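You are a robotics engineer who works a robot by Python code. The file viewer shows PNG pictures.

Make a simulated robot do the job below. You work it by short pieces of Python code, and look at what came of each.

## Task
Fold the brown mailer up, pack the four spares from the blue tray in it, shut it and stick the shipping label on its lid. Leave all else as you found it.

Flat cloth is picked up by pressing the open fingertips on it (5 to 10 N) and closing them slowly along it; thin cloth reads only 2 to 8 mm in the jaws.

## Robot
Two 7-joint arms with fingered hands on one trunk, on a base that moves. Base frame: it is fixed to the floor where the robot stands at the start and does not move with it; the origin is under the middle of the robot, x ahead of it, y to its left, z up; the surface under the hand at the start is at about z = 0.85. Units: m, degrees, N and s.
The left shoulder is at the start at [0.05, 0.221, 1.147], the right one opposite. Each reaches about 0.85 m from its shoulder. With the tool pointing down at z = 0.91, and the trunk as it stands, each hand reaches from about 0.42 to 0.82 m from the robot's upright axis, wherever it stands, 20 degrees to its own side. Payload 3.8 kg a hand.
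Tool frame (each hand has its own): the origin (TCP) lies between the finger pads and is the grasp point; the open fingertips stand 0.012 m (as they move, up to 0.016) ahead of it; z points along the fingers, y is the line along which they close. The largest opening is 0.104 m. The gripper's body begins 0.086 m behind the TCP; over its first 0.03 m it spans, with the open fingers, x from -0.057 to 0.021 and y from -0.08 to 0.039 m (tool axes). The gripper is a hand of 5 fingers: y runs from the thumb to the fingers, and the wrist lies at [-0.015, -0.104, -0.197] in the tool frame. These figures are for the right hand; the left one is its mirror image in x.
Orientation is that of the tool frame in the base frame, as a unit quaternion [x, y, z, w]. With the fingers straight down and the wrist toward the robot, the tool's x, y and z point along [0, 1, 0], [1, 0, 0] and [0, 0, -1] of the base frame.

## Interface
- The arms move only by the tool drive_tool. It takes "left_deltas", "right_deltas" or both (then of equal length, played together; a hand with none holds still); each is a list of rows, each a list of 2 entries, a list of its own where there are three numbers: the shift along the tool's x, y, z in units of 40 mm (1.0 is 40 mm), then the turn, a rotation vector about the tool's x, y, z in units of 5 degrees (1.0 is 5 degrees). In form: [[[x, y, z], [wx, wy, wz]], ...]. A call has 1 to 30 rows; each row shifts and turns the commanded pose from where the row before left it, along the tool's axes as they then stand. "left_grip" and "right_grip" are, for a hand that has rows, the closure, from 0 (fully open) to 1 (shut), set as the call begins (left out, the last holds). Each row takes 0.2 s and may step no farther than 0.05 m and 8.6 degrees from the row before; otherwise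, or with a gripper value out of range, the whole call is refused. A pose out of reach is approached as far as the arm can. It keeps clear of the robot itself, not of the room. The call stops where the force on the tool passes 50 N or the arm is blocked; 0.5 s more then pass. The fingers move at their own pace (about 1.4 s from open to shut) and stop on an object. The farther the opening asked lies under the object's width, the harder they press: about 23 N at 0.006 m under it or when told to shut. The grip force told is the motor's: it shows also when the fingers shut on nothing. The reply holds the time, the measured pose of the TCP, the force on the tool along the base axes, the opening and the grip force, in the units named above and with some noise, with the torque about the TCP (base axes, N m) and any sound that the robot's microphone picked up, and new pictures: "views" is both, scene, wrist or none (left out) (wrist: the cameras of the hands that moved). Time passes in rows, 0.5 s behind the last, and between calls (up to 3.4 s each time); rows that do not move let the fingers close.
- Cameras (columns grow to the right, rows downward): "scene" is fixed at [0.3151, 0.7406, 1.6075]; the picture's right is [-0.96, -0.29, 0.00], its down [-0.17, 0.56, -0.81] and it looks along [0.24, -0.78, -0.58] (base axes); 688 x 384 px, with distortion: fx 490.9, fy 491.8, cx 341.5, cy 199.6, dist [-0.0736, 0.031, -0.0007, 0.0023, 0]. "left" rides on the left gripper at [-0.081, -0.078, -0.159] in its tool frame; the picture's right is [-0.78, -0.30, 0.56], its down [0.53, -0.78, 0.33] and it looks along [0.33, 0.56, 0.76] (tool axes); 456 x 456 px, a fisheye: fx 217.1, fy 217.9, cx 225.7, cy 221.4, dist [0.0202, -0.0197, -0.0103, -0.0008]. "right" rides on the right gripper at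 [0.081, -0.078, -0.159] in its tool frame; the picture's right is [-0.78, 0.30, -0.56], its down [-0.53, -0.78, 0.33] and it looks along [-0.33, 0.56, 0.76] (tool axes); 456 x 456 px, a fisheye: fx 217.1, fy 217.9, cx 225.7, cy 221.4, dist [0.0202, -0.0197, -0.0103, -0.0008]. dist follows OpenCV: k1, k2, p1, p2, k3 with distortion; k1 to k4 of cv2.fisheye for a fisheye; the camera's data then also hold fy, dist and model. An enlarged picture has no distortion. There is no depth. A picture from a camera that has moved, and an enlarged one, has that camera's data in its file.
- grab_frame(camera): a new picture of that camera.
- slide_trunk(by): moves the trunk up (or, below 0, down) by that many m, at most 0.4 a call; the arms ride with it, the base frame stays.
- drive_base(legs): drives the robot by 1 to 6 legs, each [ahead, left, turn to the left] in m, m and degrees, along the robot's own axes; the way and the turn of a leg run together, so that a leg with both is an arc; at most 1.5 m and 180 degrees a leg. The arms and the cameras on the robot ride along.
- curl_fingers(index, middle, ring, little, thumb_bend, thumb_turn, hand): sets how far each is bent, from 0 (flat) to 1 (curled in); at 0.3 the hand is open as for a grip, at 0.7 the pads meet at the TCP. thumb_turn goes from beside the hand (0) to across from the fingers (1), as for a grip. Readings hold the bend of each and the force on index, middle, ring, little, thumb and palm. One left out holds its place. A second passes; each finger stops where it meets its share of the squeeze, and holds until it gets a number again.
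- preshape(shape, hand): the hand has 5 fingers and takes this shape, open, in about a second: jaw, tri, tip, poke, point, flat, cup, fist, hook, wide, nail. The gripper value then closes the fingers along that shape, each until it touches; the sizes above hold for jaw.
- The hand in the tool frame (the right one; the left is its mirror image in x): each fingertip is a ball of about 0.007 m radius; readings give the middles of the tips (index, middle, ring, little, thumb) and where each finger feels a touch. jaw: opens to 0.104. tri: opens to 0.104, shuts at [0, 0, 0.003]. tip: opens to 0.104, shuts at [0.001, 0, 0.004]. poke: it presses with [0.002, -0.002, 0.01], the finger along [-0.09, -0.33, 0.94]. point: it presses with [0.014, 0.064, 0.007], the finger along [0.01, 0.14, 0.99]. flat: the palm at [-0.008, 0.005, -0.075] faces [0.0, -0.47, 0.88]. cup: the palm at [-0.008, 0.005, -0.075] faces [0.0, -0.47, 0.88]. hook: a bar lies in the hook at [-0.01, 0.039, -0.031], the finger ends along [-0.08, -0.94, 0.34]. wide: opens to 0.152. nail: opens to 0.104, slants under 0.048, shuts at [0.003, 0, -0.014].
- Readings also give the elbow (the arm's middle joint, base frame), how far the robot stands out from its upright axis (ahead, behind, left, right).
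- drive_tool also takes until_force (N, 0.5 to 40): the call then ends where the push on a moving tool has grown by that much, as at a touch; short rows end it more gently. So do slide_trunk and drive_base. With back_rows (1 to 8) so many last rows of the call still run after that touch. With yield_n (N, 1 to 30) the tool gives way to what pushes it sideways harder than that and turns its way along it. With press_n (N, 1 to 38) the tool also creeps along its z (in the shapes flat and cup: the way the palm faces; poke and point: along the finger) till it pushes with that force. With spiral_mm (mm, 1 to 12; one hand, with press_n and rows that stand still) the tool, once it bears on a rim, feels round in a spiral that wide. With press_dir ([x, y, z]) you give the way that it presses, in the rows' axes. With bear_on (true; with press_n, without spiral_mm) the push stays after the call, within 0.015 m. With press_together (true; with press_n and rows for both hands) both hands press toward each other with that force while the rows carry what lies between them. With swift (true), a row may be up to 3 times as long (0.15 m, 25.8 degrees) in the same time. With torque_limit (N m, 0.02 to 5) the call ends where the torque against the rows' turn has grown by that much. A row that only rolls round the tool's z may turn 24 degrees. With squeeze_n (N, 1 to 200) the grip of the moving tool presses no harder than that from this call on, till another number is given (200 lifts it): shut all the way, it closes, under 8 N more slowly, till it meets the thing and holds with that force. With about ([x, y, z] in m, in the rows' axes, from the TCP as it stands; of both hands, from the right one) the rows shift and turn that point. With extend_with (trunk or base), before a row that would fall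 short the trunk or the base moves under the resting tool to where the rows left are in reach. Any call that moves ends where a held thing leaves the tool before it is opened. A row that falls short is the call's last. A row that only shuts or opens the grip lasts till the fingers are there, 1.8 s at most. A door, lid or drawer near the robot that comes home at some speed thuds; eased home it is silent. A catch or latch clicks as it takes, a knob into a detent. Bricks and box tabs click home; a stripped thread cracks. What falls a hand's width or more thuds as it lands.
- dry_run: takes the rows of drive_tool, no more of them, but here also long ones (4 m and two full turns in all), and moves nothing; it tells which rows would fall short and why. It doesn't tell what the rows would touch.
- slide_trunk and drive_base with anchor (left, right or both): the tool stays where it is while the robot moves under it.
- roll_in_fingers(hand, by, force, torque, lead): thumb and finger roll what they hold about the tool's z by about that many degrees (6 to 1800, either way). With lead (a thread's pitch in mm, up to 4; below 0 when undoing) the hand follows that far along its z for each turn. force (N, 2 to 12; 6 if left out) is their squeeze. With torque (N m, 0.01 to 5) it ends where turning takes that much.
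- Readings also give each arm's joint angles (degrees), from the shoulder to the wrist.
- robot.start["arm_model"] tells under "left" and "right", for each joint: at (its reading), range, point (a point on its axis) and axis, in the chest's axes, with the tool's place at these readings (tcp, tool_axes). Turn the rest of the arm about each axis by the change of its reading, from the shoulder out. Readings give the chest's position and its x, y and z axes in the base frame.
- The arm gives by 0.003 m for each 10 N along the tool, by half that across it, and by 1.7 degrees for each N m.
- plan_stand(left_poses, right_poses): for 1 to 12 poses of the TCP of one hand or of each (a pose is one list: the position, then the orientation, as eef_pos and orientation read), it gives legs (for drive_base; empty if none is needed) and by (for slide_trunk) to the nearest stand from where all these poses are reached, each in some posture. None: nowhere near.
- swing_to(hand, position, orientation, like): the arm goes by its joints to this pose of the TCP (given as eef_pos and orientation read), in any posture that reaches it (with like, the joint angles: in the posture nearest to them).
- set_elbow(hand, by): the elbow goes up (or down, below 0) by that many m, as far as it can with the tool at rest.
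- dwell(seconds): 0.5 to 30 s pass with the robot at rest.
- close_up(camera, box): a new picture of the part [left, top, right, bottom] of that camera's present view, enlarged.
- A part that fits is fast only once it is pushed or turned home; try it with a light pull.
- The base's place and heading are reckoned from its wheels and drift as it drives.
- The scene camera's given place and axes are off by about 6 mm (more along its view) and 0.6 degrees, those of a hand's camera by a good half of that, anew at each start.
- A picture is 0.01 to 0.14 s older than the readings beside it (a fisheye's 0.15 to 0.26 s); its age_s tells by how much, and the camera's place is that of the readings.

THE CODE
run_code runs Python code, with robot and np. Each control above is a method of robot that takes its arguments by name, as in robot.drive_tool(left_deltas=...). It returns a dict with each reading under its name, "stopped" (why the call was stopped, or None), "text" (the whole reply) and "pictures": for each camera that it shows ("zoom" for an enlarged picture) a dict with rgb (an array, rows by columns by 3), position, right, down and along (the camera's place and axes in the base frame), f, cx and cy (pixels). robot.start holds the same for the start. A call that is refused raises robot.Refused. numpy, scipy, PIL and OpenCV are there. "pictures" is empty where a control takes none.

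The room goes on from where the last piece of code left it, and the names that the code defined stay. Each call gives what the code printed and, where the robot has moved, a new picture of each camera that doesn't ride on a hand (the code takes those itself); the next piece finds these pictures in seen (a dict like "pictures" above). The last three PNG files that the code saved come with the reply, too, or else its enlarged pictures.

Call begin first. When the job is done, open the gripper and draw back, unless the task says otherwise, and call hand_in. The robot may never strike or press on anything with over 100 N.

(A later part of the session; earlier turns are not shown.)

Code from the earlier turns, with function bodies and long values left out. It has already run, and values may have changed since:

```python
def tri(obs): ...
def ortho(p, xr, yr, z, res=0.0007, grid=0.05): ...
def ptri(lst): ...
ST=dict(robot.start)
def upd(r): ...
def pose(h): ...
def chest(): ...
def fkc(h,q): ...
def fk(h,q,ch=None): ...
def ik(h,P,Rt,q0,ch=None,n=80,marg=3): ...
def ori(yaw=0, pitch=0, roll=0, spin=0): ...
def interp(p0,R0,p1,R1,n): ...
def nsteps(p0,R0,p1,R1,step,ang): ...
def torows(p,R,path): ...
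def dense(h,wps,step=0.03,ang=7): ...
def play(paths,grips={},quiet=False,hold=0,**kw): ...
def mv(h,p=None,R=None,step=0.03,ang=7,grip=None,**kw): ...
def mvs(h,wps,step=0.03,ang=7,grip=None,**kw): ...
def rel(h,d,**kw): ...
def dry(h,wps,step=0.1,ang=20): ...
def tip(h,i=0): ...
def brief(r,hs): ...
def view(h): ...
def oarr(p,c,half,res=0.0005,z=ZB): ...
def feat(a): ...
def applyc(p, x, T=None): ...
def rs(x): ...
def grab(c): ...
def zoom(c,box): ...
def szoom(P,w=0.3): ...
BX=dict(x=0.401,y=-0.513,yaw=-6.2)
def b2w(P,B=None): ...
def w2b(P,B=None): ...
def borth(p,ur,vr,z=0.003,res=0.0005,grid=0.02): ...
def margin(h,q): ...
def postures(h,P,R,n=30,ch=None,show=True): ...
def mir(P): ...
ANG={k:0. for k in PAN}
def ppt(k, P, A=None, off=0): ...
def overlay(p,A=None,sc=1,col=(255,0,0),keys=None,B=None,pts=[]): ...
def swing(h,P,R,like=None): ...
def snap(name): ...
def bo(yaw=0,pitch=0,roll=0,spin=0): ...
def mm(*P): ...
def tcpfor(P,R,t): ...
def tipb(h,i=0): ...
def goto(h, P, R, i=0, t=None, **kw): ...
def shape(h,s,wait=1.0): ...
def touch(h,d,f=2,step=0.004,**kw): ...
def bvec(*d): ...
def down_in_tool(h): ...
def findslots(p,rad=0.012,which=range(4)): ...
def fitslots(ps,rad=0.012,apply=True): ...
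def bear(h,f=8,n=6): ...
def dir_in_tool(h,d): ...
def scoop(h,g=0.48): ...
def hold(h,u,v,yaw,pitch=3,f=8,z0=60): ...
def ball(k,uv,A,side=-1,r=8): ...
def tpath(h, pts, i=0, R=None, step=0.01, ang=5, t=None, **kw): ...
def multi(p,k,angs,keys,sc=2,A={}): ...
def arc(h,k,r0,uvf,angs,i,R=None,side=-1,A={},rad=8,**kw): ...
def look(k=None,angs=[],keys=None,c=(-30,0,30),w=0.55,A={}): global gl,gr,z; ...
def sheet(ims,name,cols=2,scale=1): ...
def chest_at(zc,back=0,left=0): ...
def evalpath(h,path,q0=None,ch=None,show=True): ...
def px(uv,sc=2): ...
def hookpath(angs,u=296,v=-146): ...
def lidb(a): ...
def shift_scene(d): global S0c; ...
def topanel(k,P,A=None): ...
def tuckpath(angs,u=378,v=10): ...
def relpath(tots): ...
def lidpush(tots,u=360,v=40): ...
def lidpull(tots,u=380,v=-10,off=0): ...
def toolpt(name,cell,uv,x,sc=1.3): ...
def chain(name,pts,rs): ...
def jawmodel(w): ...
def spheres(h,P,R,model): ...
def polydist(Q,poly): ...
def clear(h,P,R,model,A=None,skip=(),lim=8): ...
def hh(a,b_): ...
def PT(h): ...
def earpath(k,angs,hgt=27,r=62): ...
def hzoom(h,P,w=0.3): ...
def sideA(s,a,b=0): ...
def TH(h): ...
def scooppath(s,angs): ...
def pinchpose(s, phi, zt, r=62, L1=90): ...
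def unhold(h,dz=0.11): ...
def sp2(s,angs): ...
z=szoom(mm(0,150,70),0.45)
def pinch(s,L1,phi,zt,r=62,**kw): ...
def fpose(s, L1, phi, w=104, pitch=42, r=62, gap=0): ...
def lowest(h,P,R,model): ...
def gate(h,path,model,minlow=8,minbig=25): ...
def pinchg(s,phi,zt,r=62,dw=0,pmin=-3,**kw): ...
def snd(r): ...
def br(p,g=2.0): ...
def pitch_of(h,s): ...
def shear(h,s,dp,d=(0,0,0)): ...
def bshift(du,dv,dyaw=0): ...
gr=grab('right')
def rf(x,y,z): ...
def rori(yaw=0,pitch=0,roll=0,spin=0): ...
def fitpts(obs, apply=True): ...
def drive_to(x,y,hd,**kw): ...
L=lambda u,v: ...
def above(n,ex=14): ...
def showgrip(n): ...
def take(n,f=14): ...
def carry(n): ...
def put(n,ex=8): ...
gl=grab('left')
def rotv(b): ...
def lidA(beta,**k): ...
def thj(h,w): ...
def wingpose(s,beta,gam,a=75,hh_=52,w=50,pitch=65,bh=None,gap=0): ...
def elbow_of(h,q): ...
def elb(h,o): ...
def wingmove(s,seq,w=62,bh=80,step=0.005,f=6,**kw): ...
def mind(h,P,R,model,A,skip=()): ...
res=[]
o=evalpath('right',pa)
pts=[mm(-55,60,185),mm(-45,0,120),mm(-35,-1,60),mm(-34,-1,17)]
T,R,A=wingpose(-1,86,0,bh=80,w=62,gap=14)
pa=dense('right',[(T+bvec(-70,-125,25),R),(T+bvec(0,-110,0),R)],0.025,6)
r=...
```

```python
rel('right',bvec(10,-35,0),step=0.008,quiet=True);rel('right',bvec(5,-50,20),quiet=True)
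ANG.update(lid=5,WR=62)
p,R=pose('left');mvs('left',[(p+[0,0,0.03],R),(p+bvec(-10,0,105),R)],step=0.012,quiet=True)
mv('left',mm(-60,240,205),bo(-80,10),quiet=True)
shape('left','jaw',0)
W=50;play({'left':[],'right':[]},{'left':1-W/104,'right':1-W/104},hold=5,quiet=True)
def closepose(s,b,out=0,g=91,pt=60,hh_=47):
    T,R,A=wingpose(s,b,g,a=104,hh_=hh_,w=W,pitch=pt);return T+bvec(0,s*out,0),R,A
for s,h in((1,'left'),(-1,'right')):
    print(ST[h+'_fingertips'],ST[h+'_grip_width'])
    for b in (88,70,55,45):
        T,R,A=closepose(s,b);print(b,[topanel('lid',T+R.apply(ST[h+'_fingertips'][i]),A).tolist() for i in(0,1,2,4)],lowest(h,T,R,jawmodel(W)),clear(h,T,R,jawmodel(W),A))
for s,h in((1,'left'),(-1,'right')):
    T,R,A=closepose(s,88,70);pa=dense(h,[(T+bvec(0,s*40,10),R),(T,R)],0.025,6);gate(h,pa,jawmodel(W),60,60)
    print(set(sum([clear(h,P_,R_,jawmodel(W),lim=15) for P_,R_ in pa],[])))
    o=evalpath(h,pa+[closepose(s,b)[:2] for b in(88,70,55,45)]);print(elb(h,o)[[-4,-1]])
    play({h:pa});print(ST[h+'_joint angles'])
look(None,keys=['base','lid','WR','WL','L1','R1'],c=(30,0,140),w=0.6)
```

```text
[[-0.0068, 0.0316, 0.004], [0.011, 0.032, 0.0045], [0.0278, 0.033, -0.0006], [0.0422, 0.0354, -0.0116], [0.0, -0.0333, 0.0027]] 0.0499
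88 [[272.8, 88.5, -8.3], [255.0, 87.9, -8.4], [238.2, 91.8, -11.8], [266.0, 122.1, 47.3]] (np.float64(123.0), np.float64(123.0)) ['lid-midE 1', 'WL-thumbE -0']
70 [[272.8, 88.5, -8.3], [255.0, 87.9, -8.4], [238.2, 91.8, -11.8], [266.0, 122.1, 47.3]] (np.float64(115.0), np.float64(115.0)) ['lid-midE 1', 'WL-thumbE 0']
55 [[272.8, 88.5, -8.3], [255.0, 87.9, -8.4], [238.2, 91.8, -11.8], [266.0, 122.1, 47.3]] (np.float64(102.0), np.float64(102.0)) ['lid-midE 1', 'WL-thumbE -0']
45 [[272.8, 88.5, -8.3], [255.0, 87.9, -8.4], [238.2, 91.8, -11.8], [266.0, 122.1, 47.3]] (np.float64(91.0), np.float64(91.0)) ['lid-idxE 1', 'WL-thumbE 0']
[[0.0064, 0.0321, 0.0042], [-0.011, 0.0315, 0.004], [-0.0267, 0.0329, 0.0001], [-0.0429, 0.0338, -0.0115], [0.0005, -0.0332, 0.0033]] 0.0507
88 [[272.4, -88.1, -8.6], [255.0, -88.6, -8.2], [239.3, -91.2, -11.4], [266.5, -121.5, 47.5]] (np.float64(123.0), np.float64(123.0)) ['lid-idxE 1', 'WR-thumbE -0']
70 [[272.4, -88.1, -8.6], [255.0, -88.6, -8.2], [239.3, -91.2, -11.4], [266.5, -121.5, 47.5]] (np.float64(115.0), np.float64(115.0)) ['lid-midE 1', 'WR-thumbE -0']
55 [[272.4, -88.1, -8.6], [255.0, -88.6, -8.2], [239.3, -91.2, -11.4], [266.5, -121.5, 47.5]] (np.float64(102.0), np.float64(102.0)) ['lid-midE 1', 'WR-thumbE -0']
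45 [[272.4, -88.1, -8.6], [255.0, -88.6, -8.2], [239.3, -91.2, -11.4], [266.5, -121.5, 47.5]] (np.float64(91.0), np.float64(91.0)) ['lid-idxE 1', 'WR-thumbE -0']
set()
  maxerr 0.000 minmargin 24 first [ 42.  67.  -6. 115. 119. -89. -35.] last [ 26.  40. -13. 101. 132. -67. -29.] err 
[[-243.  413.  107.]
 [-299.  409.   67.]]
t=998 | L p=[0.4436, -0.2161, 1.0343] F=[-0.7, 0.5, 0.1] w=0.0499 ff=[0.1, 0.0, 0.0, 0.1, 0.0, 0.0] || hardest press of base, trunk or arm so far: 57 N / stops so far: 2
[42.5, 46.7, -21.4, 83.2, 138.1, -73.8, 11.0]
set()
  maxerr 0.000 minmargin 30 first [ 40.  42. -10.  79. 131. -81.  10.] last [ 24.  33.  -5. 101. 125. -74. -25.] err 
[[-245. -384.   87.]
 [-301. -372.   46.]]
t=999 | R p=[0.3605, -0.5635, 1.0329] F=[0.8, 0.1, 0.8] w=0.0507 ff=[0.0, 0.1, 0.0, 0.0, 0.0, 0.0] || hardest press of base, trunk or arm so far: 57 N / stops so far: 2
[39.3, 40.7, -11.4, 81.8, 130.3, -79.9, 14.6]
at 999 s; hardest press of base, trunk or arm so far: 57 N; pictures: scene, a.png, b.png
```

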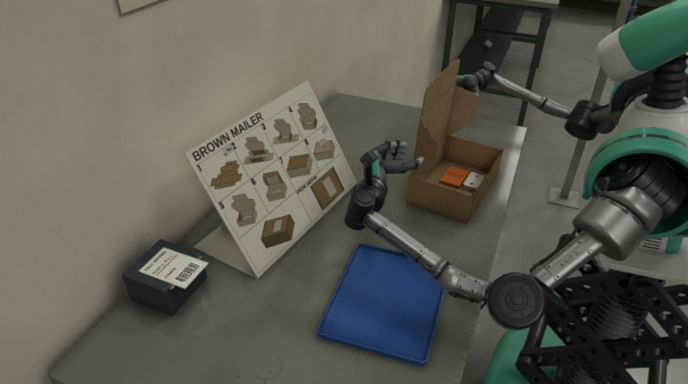

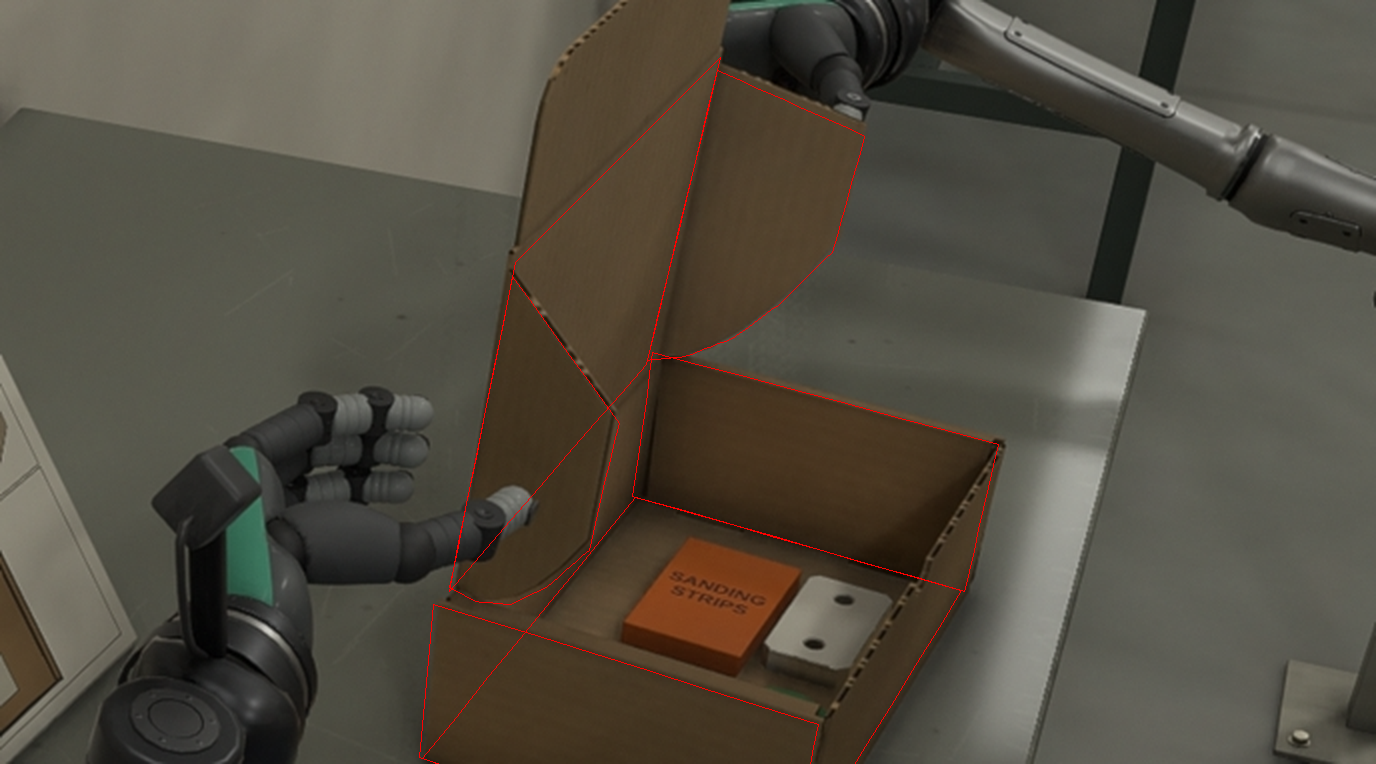

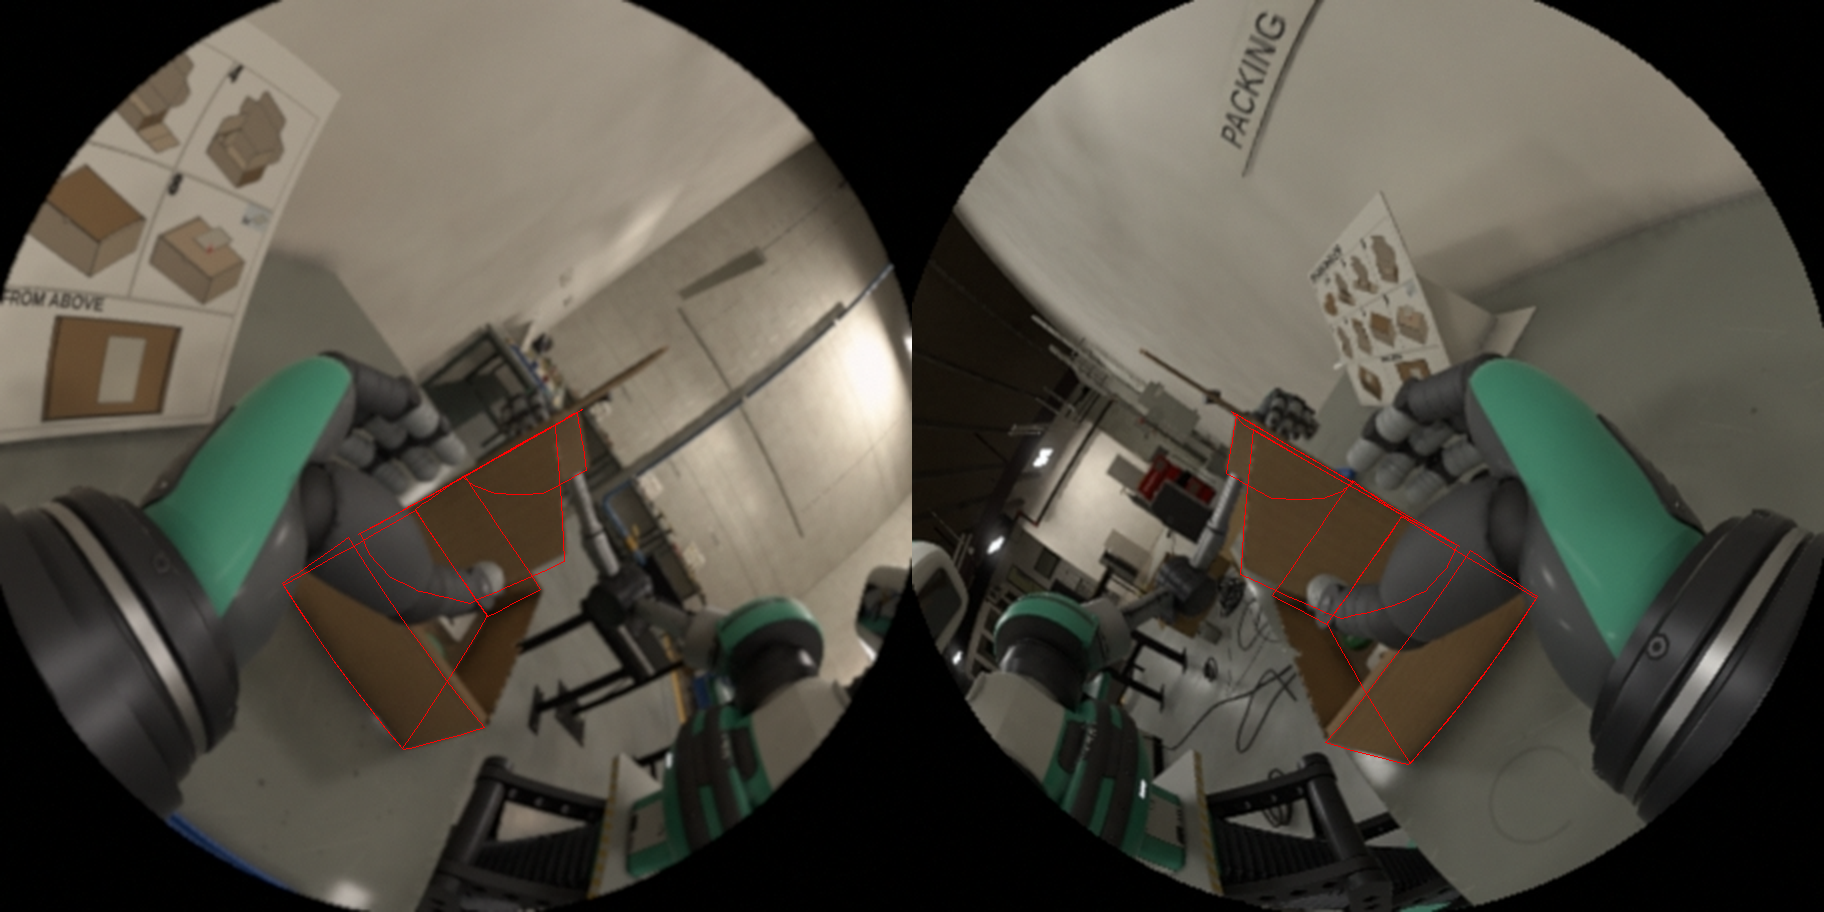

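```python
def both(seq,step=0.005,f=7,**kw):
    pas={}
    for s,h in((1,'left'),(-1,'right')):
        p,R=pose(h);pa=[]
        for (b,out,n) in seq:
            T,R1,A=closepose(s,b,out,**kw);pa+=interp(p,R,T,R1,n);p,R=T,R1
        gate(h,pa,jawmodel(W),60,60);pas[h]=pa
    r=play(pas,until_force=f);print(tipb('left',4),tipb('right',4),w2b(ST['left_elbow']).round(3),w2b(ST['right_elbow']).round(3));return r
r=both([(88,35,4),(87,0,9)])
if not r['stopped']: r=both([(82,0,3),(77,0,3),(73,0,3)])
look(None,keys=['base','lid','WR','WL','L1','R1','L3','R3'],c=(40,0,120),w=0.45,A=lidA(73,WL=91,WR=91))
```

```text
t=1003 | L p=[0.4236, -0.2868, 1.0349] F=[1.0, 2.7, 0.0] w=0.0508 ff=[0.4, 0.5, 0.0, 0.1, 1.5, 0.0] touch=[(0, [-0.0064, 0.0268, 0.0062]), (1, [0.0108, 0.0267, 0.0059]), (4, [-0.0005, -0.031, 0.0087])] | R p=[0.3743, -0.4982, 1.036] F=[-0.5, -1.2, 1.2] w=0.051 ff=[0.2, 0.0, 0.0, 0.0, 1.9, 0.1] touch=[(4, [0.0004, -0.0297, 0.0081])] || hardest press of base, trunk or arm so far: 57 N / stops so far: 2
[ 26.1 122.2 184.1] [  27.2 -123.7  184.7] [-0.245  0.415  0.105] [-0.245 -0.384  0.085]
t=1005 | L p=[0.4042, -0.2839, 1.0259] F=[1.2, 0.6, 0.2] w=0.0507 ff=[0.6, 0.2, 0.1, 0.0, 1.2, 0.1] touch=[(0, [-0.0052, 0.0261, 0.0068]), (4, [-0.0009, -0.0298, 0.0079])] | R p=[0.3536, -0.4916, 1.0267] F=[0.2, -1.5, 1.3] w=0.0499 ff=[0.3, 0.1, 0.0, 0.0, 1.3, 0.0] touch=[(4, [-0.0011, -0.0293, 0.0093])] || hardest press of base, trunk or arm so far: 57 N / stops so far: 2
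[  8.1 120.5 167.3] [   9.3 -121.   167.9] [-0.26   0.407  0.091] [-0.263 -0.382  0.074]
at 1005 s; hardest press of base, trunk or arm so far: 57 N; pictures: scene, a.png, b.png
```

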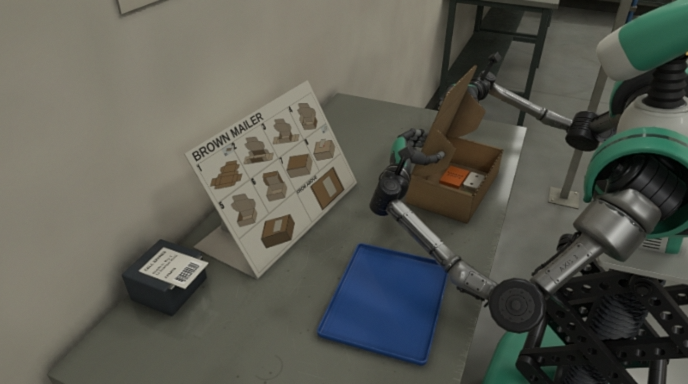

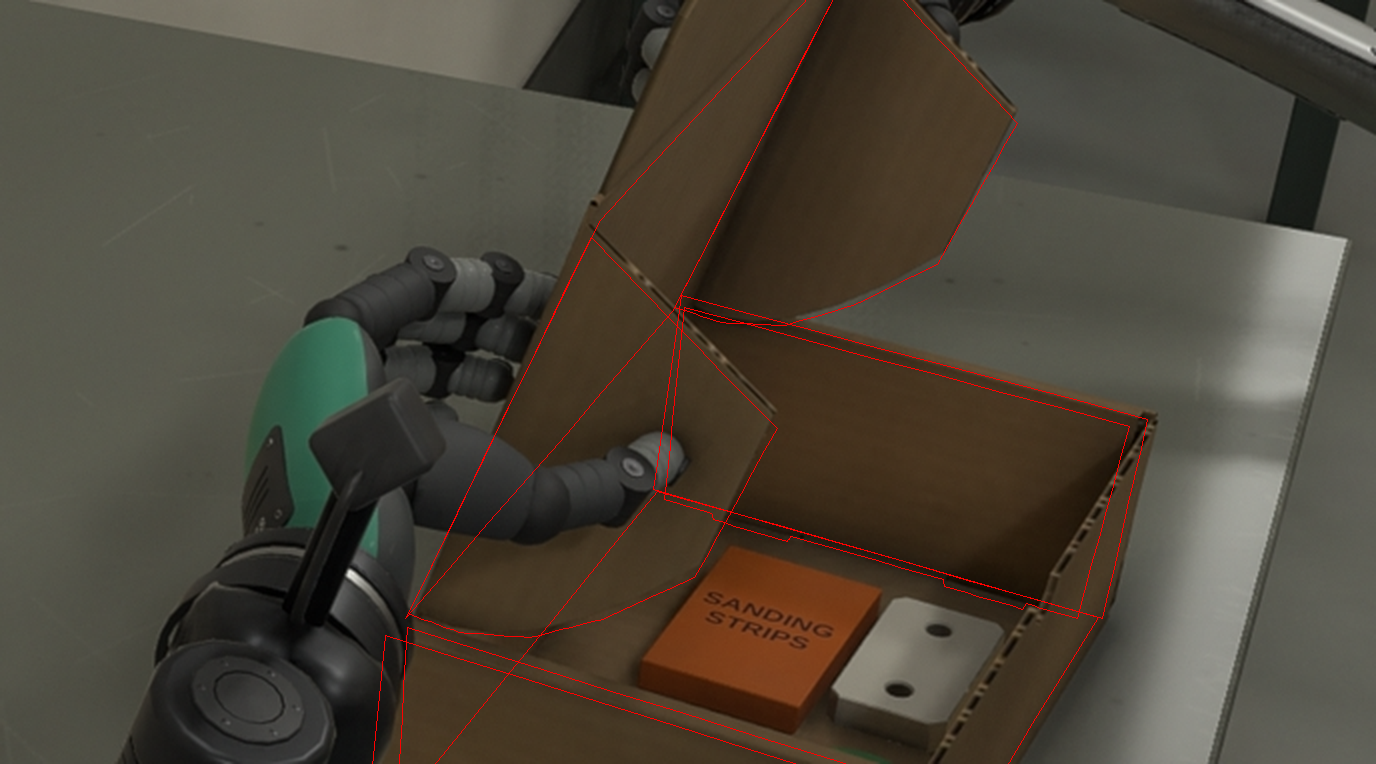

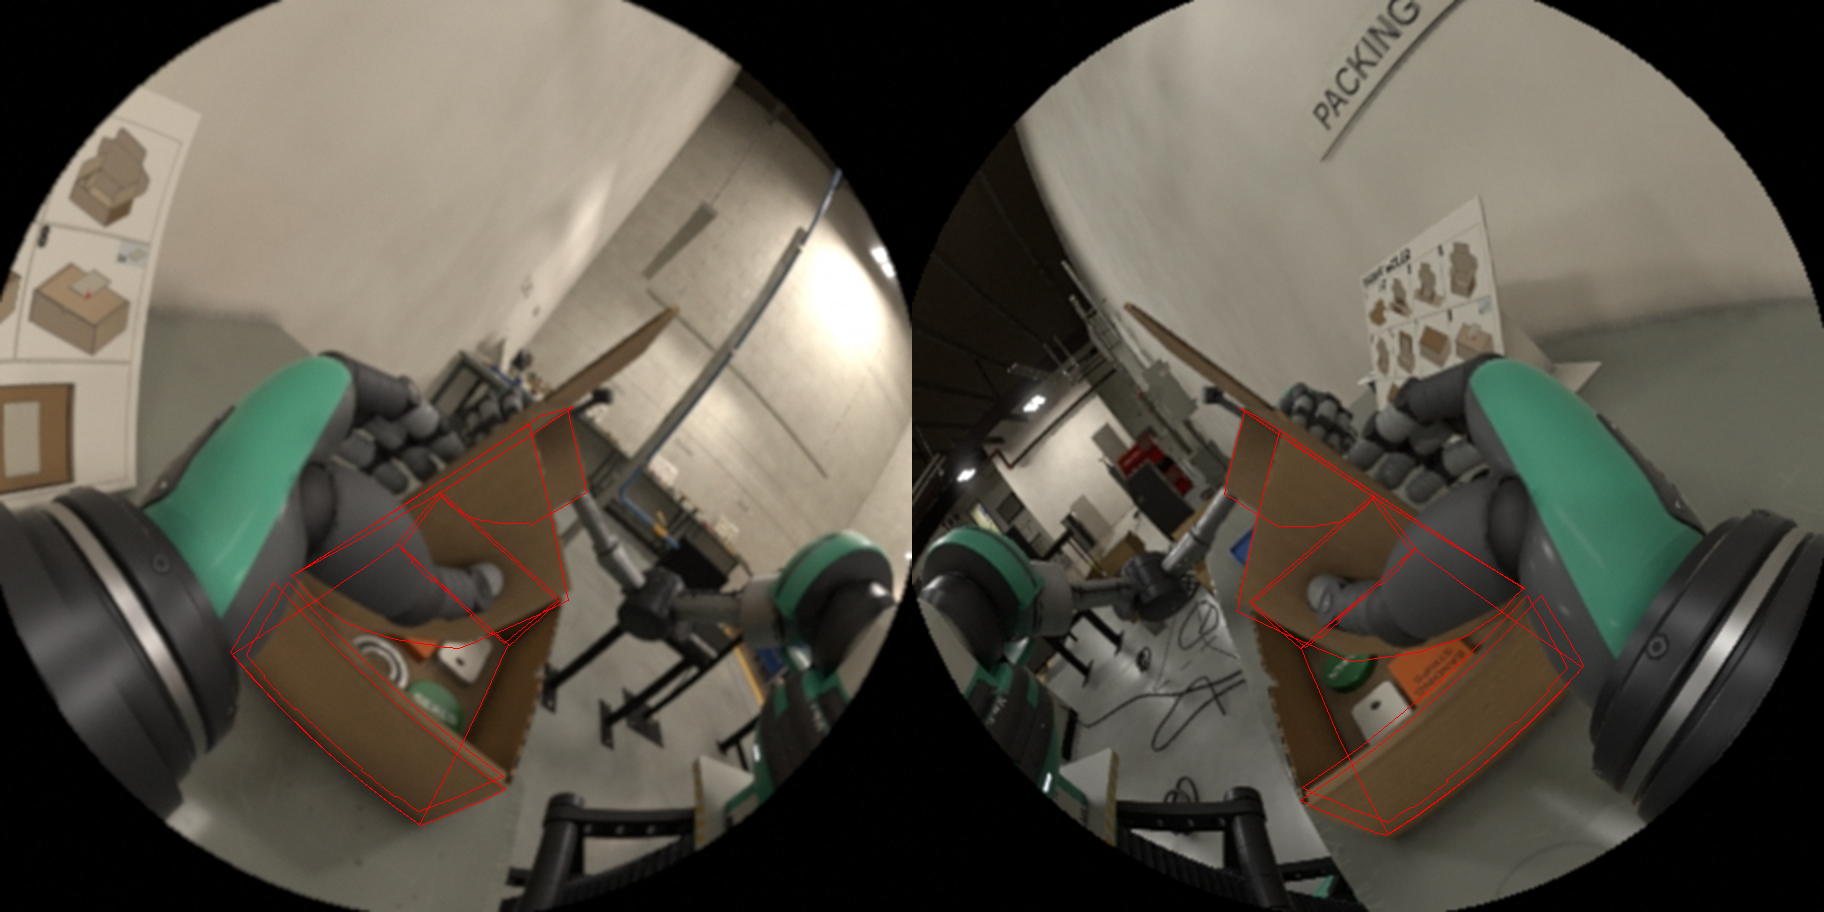

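```python
r=both([(68,0,3),(62,0,3),(57,0,3)],f=4)
if not r['stopped']: r=both([(51,0,3),(45,0,3)],f=4)
look(None,keys=['base','lid','WR','WL','L1','R1','L3','R3','tuck'],c=(0,0,120),w=0.5,A=lidA(45,WL=91,WR=91))
```

```text
t=1008 | L p=[0.3772, -0.2756, 1.0097] F=[0.8, 0.8, 0.9] w=0.05 ff=[0.6, 0.0, 0.0, 0.0, 0.8, 0.0] touch=[(0, [-0.007, 0.0274, 0.0067]), (4, [-0.0001, -0.0301, 0.0091])] | R p=[0.3261, -0.4842, 1.0094] F=[0.1, -0.5, 2.3] w=0.0506 ff=[1.6, 0.1, 0.0, 0.0, 1.1, 0.0] touch=[(0, [0.0053, 0.0274, 0.0069]), (4, [0.0, -0.0301, 0.0083])] || hardest press of base, trunk or arm so far: 57 N / stops so far: 2
[-16.  122.  143.7] [ -17.9 -122.   142. ] [-0.286  0.414  0.079] [-0.289 -0.378  0.053]
t=1009 | L p=[0.3638, -0.2724, 0.9953] F=[0.5, 0.5, -0.3] w=0.0495 ff=[0.9, 0.0, 0.1, 0.1, 0.5, 0.0] touch=[(0, [-0.0063, 0.0266, 0.0065]), (4, [-0.0005, -0.0286, 0.0083])] | R p=[0.3148, -0.4839, 0.9935] F=[-0.2, -2.3, 2.8] w=0.0491 ff=[2.3, 0.0, 0.0, 0.0, 1.1, 0.0] touch=[(0, [0.0068, 0.0271, 0.0074]), (4, [0.0004, -0.0284, 0.009])] || hardest press of base, trunk or arm so far: 57 N / stops so far: 2
[-25.8 122.2 124.4] [ -23.7 -123.3  123.2] [-0.299  0.408  0.062] [-0.3   -0.37   0.044]
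at 1009 s; hardest press of base, trunk or arm so far: 57 N; pictures: scene, a.png, b.png
```

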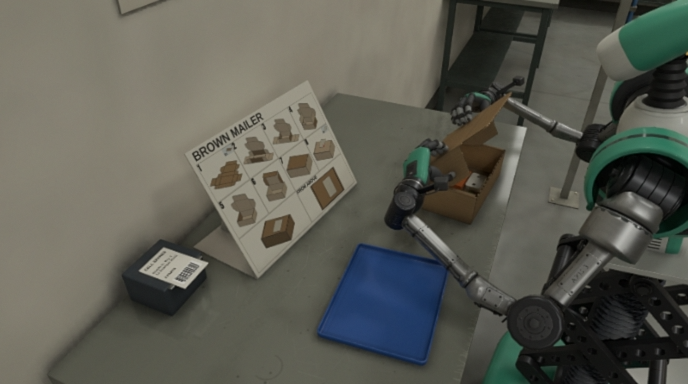

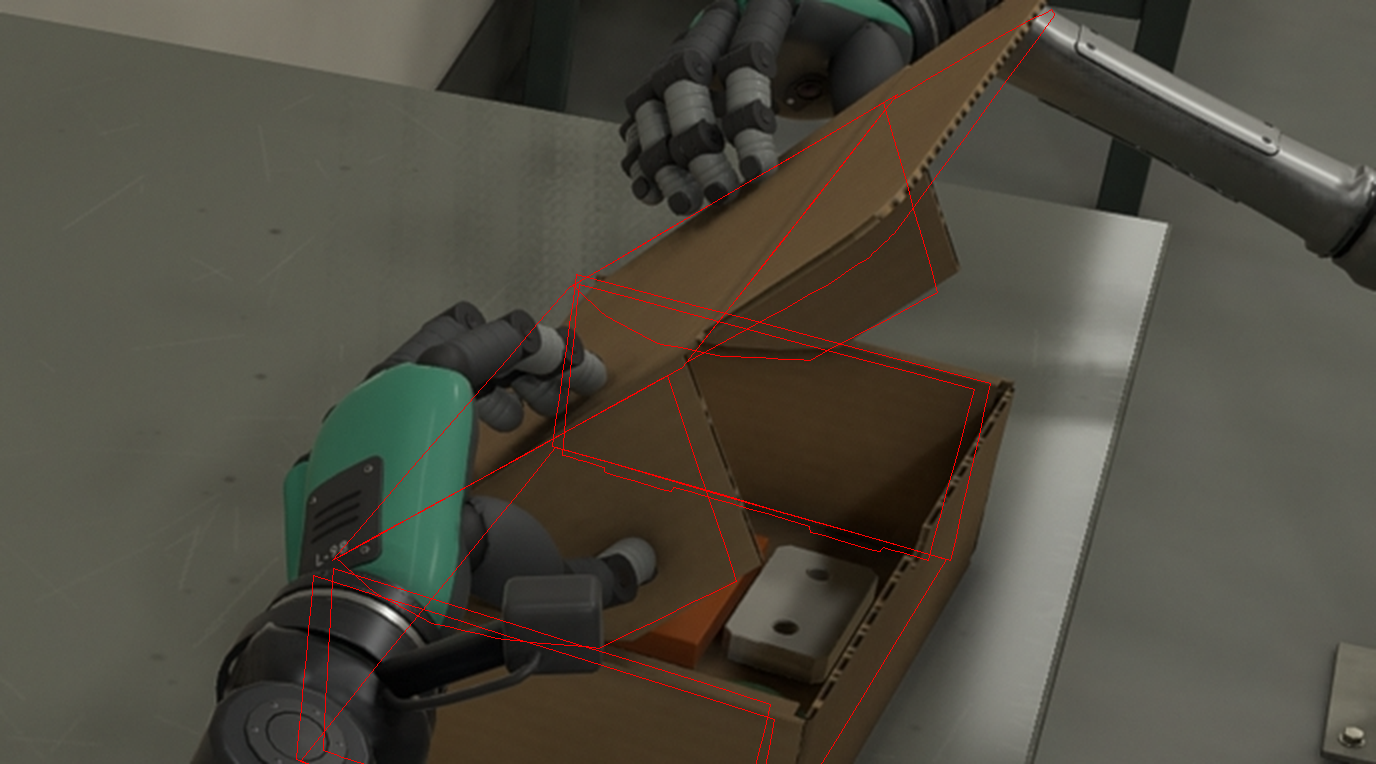

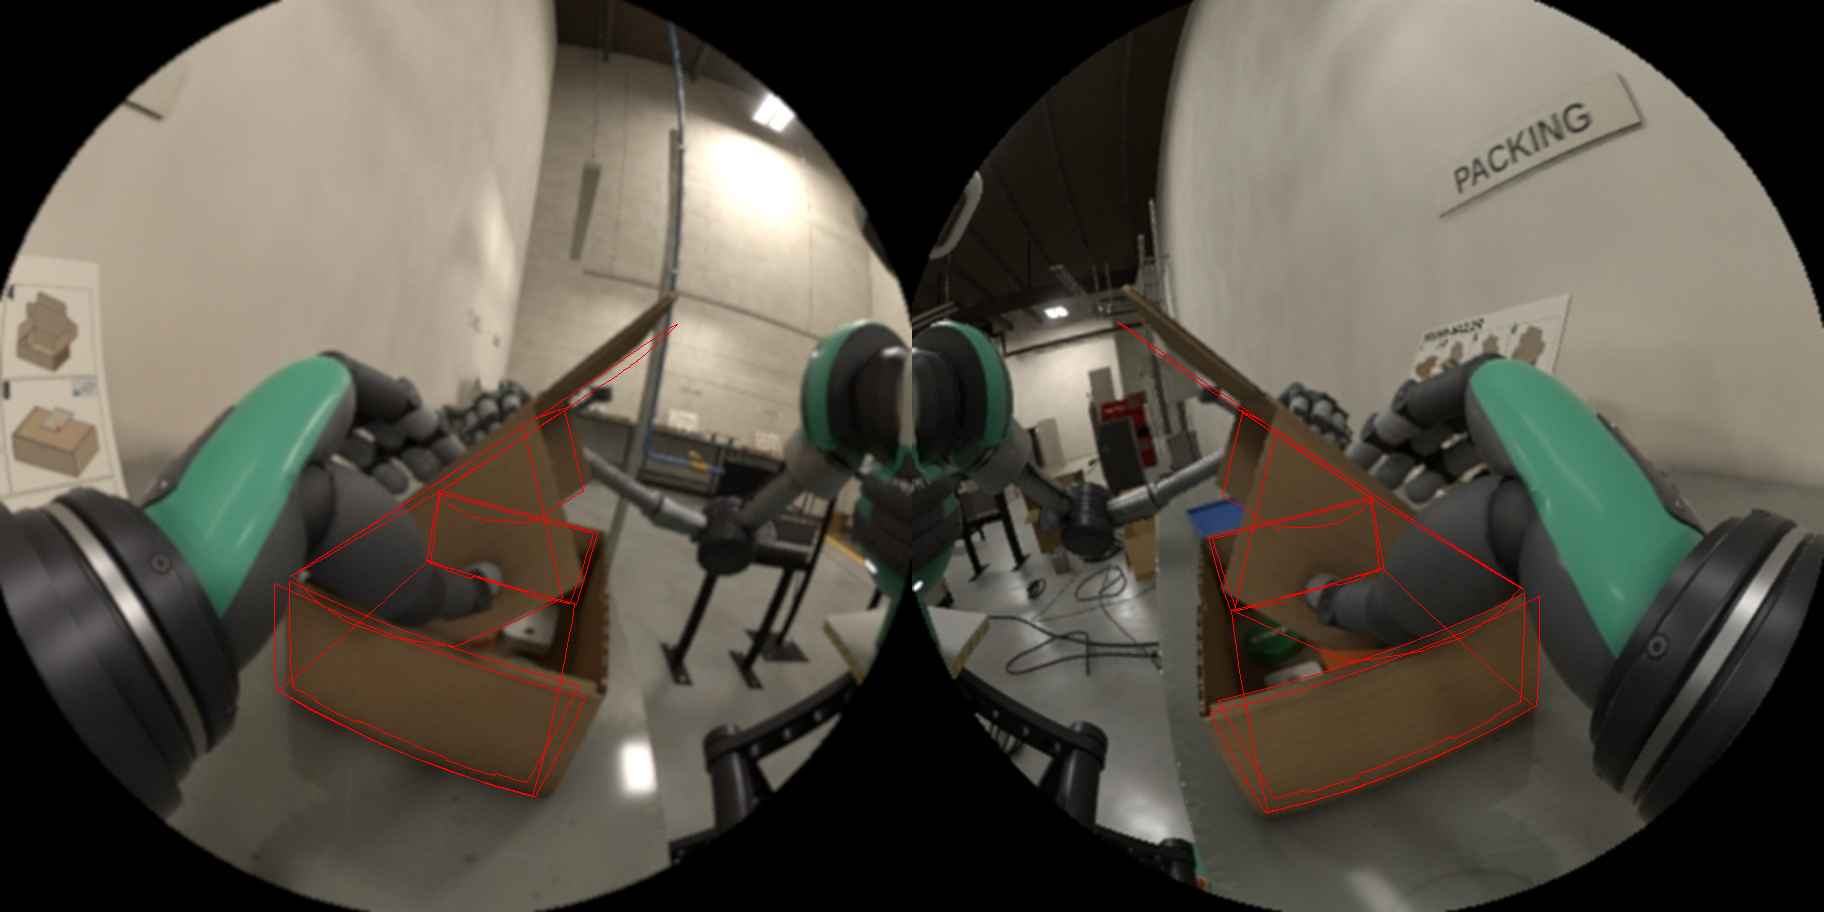

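```python
print(BX)
fitpts([(z,(-83,126.5,82),px((803,720))),(z,(-83,-124,82),px((1014,384))),(z,(-83,-126,1),px((970,562))),(gl,(-83,126.5,1),px((553,797))),(gl,(-83,126.5,82),px((603,693))),(gr,(-83,-126.5,82),px((1203-912,716))),(gr,(-83,-126.5,1),px((1263-912,815)))])
ANG.update(WL=89,WR=89,tuck=-8)
for h in('left','right'):
    P=tipb(h,0);print(h,P,'a',np.hypot(81.5-P[0],P[2]-82).round(1),'beta',(np.degrees(np.arctan2(P[2]-82,81.5-P[0]))-np.degrees(8.5/np.hypot(81.5-P[0],P[2]-82))).round(1))
look(None,keys=['base','lid','WR','WL','L1','R1','F','tuck'],c=(0,0,120),w=0.5,A=lidA(48))
```

```text
{'x': np.float64(0.34294829985005176), 'y': np.float64(-0.37806106470357775), 'yaw': np.float64(-13.482818149995957)}
[  0.3355  -0.3792 -12.8155] [-0.4  1.8 -3.3  0.1 -1.1 -1.2 -1.4  0.4  0.3  2.6 -2.   3.7 -2.5  3.6]
left [ 17.4  90.3 167.2] a 106.6 beta 48.5
right [ 16.8 -86.4 165.9] a 105.9 beta 47.8
at 1009 s; hardest press of base, trunk or arm so far: 57 N; pictures: a.png, b.png
```

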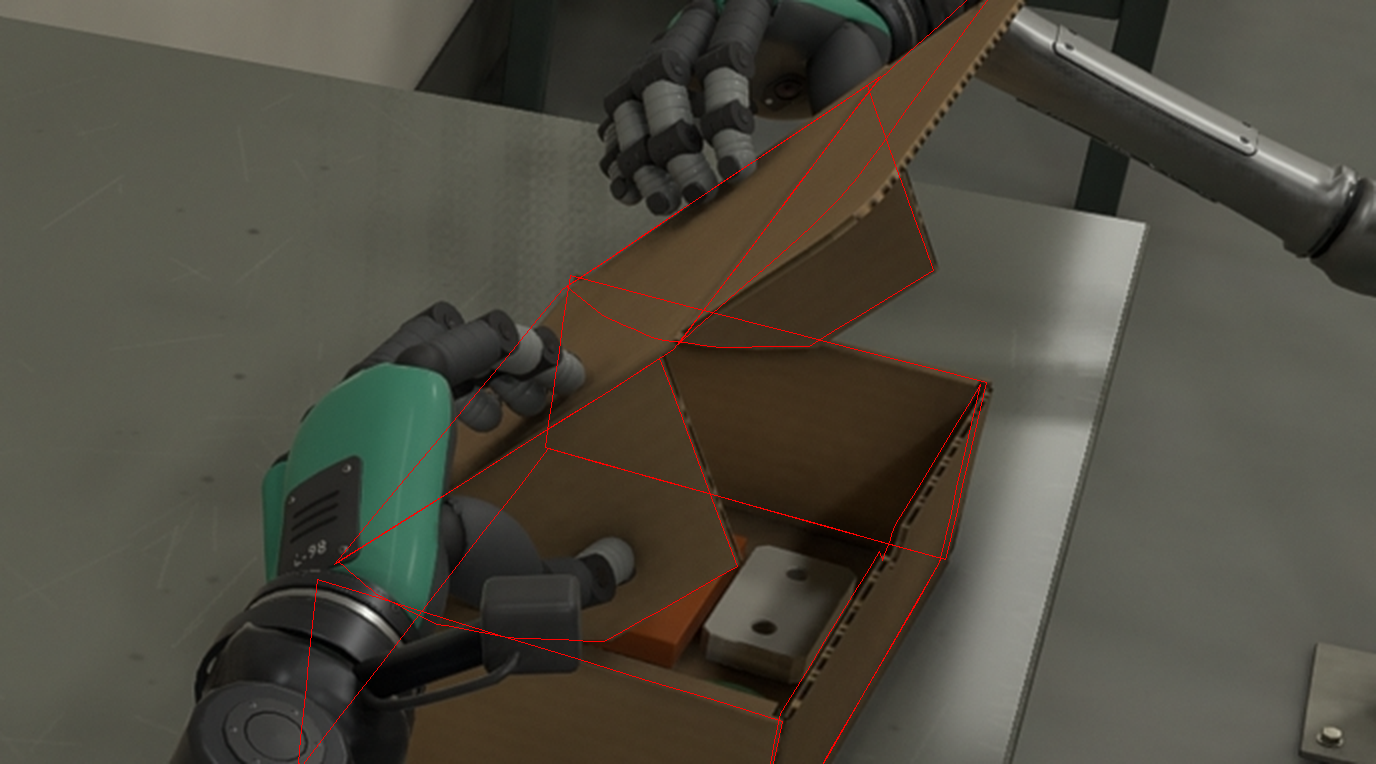

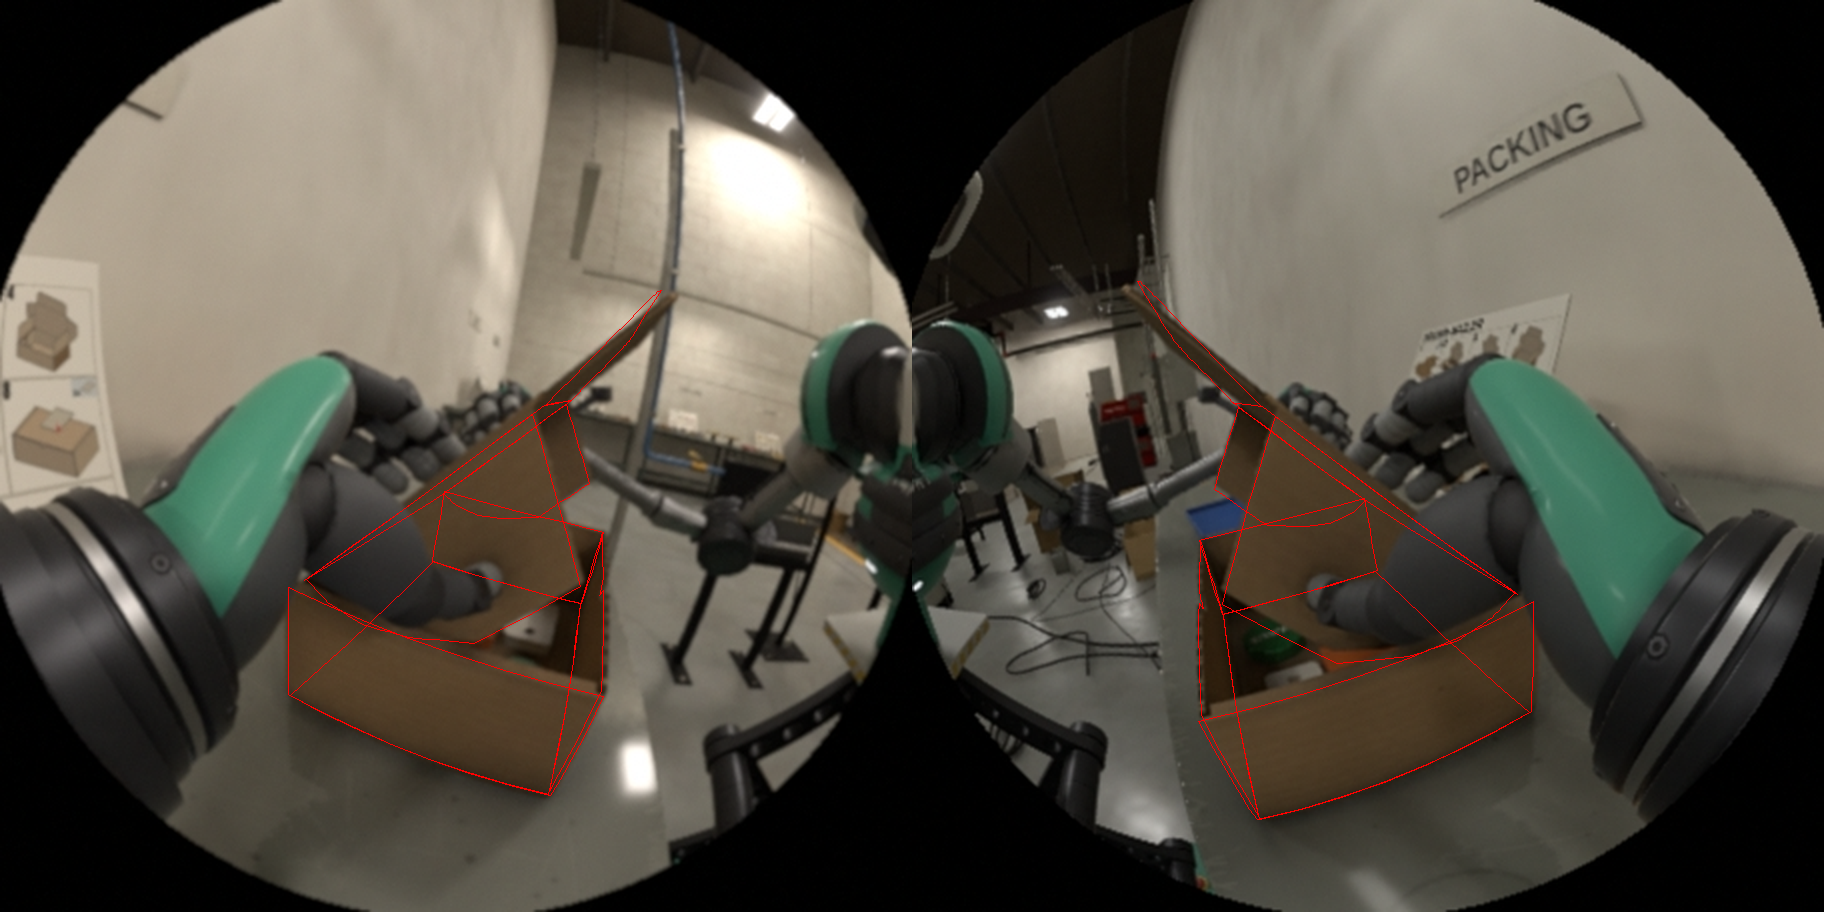

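```python
ANG.update(tuck=-3)
def lidpose(s,b,pt,a=106,v=88,gap=0,db=-2):
    h='left' if s>0 else 'right';A=lidA(b);R=rotv(max(b+db,0))*bo(-s*90,pt)
    return tcpfor(ball('lid',(162+a,s*v),A,-1,7+gap),R,ST[h+'_fingertips'][0]),R,A
LS=[(46,52),(42,42),(35,33),(27,28),(20,25),(12,23),(5,22),(1,22)]
for s,h in((1,'left'),(-1,'right')):
    pa=[]
    for b,pt in LS:
        T,R,A=lidpose(s,b,pt);pa.append((T,R))
        if s>0:print(b,pt,(w2b(T)*1000).round(),lowest(h,T,R,jawmodel(W)),clear(h,T,R,jawmodel(W),A))
    o=evalpath(h,pa);print(elb(h,o)[[0,3,-1]])
def lidboth(seq,f=6,n=4,hands=((1,'left'),(-1,'right')),**kw):
    pas={}
    for s,h in hands:
        p,R=pose(h);pa=[]
        for b,pt in seq:
            T,R1,A=lidpose(s,b,pt,**kw);pa+=interp(p,R,T,R1,n);p,R=T,R1
        gate(h,pa,jawmodel(W),40,60);pas[h]=pa
    r=play(pas,until_force=f);print(tipb('left',0),tipb('right',0),w2b(ST['left_elbow']).round(3),w2b(ST['right_elbow']).round(3));return r
r=lidboth(LS[:5])
look(None,keys=['base','lid','WR','WL','L1','R1','F','tuck'],c=(-20,0,100),w=0.5,A=lidA(20))
```

```text
46 52 [  3. 111. 144.] (np.float64(114.0), np.float64(114.0)) ['lid-idxE 1', 'WL-thumbE 6']
42 42 [  1. 115. 142.] (np.float64(115.0), np.float64(143.0)) ['lid-idxE 1']
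35 33 [ -3. 117. 135.] (np.float64(110.0), np.float64(162.0)) ['lid-idxE 1']
27 28 [ -9. 118. 125.] (np.float64(101.0), np.float64(169.0)) ['lid-idxE 1']
20 25 [-13. 119. 116.] (np.float64(92.0), np.float64(172.0)) ['lid-idxE 2']
12 23 [-16. 119. 103.] (np.float64(80.0), np.float64(170.0)) ['lid-idxE 2']
5 22 [-18. 119.  92.] (np.float64(69.0), np.float64(163.0)) ['lid-idxE 2']
1 22 [-19. 119.  85.] (np.float64(62.0), np.float64(157.0)) ['lid-idxE 2']
  maxerr 0.000 minmargin 30 first [ 32.  41. -16.  99. 130. -72. -27.] last [ 36.  49. -21. 114. 106. -75. -51.] err 
[[-266.  417.   80.]
 [-226.  422.  116.]
 [-268.  448.  113.]]
  maxerr 0.000 minmargin 22 first [ 31.  35.  -8.  96. 124. -81. -24.] last [ 32.  43. -12. 112. 103. -85. -52.] err 
[[-271. -371.   63.]
 [-232. -383.   99.]
 [-278. -404.   88.]]
t=1014 | L p=[0.3503, -0.2594, 0.9656] F=[0.2, -0.1, 2.3] w=0.0494 ff=[0.0, 3.2, 0.0, 0.0, 0.1, 0.0] touch=[(1, [0.0069, 0.0308, 0.0127])] | R p=[0.2959, -0.4917, 0.9671] F=[0.4, 0.6, -0.2] w=0.0497 ff=[0.0, 0.1, 0.1, 0.0, 0.0, 0.0] || hardest press of base, trunk or arm so far: 57 N / stops so far: 2
[-14.5  90.7 126.5] [-16.5 -88.  128.6] [-0.23   0.43   0.113] [-0.24  -0.386  0.098]
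at 1014 s; hardest press of base, trunk or arm so far: 57 N; pictures: scene, a.png, b.png
```

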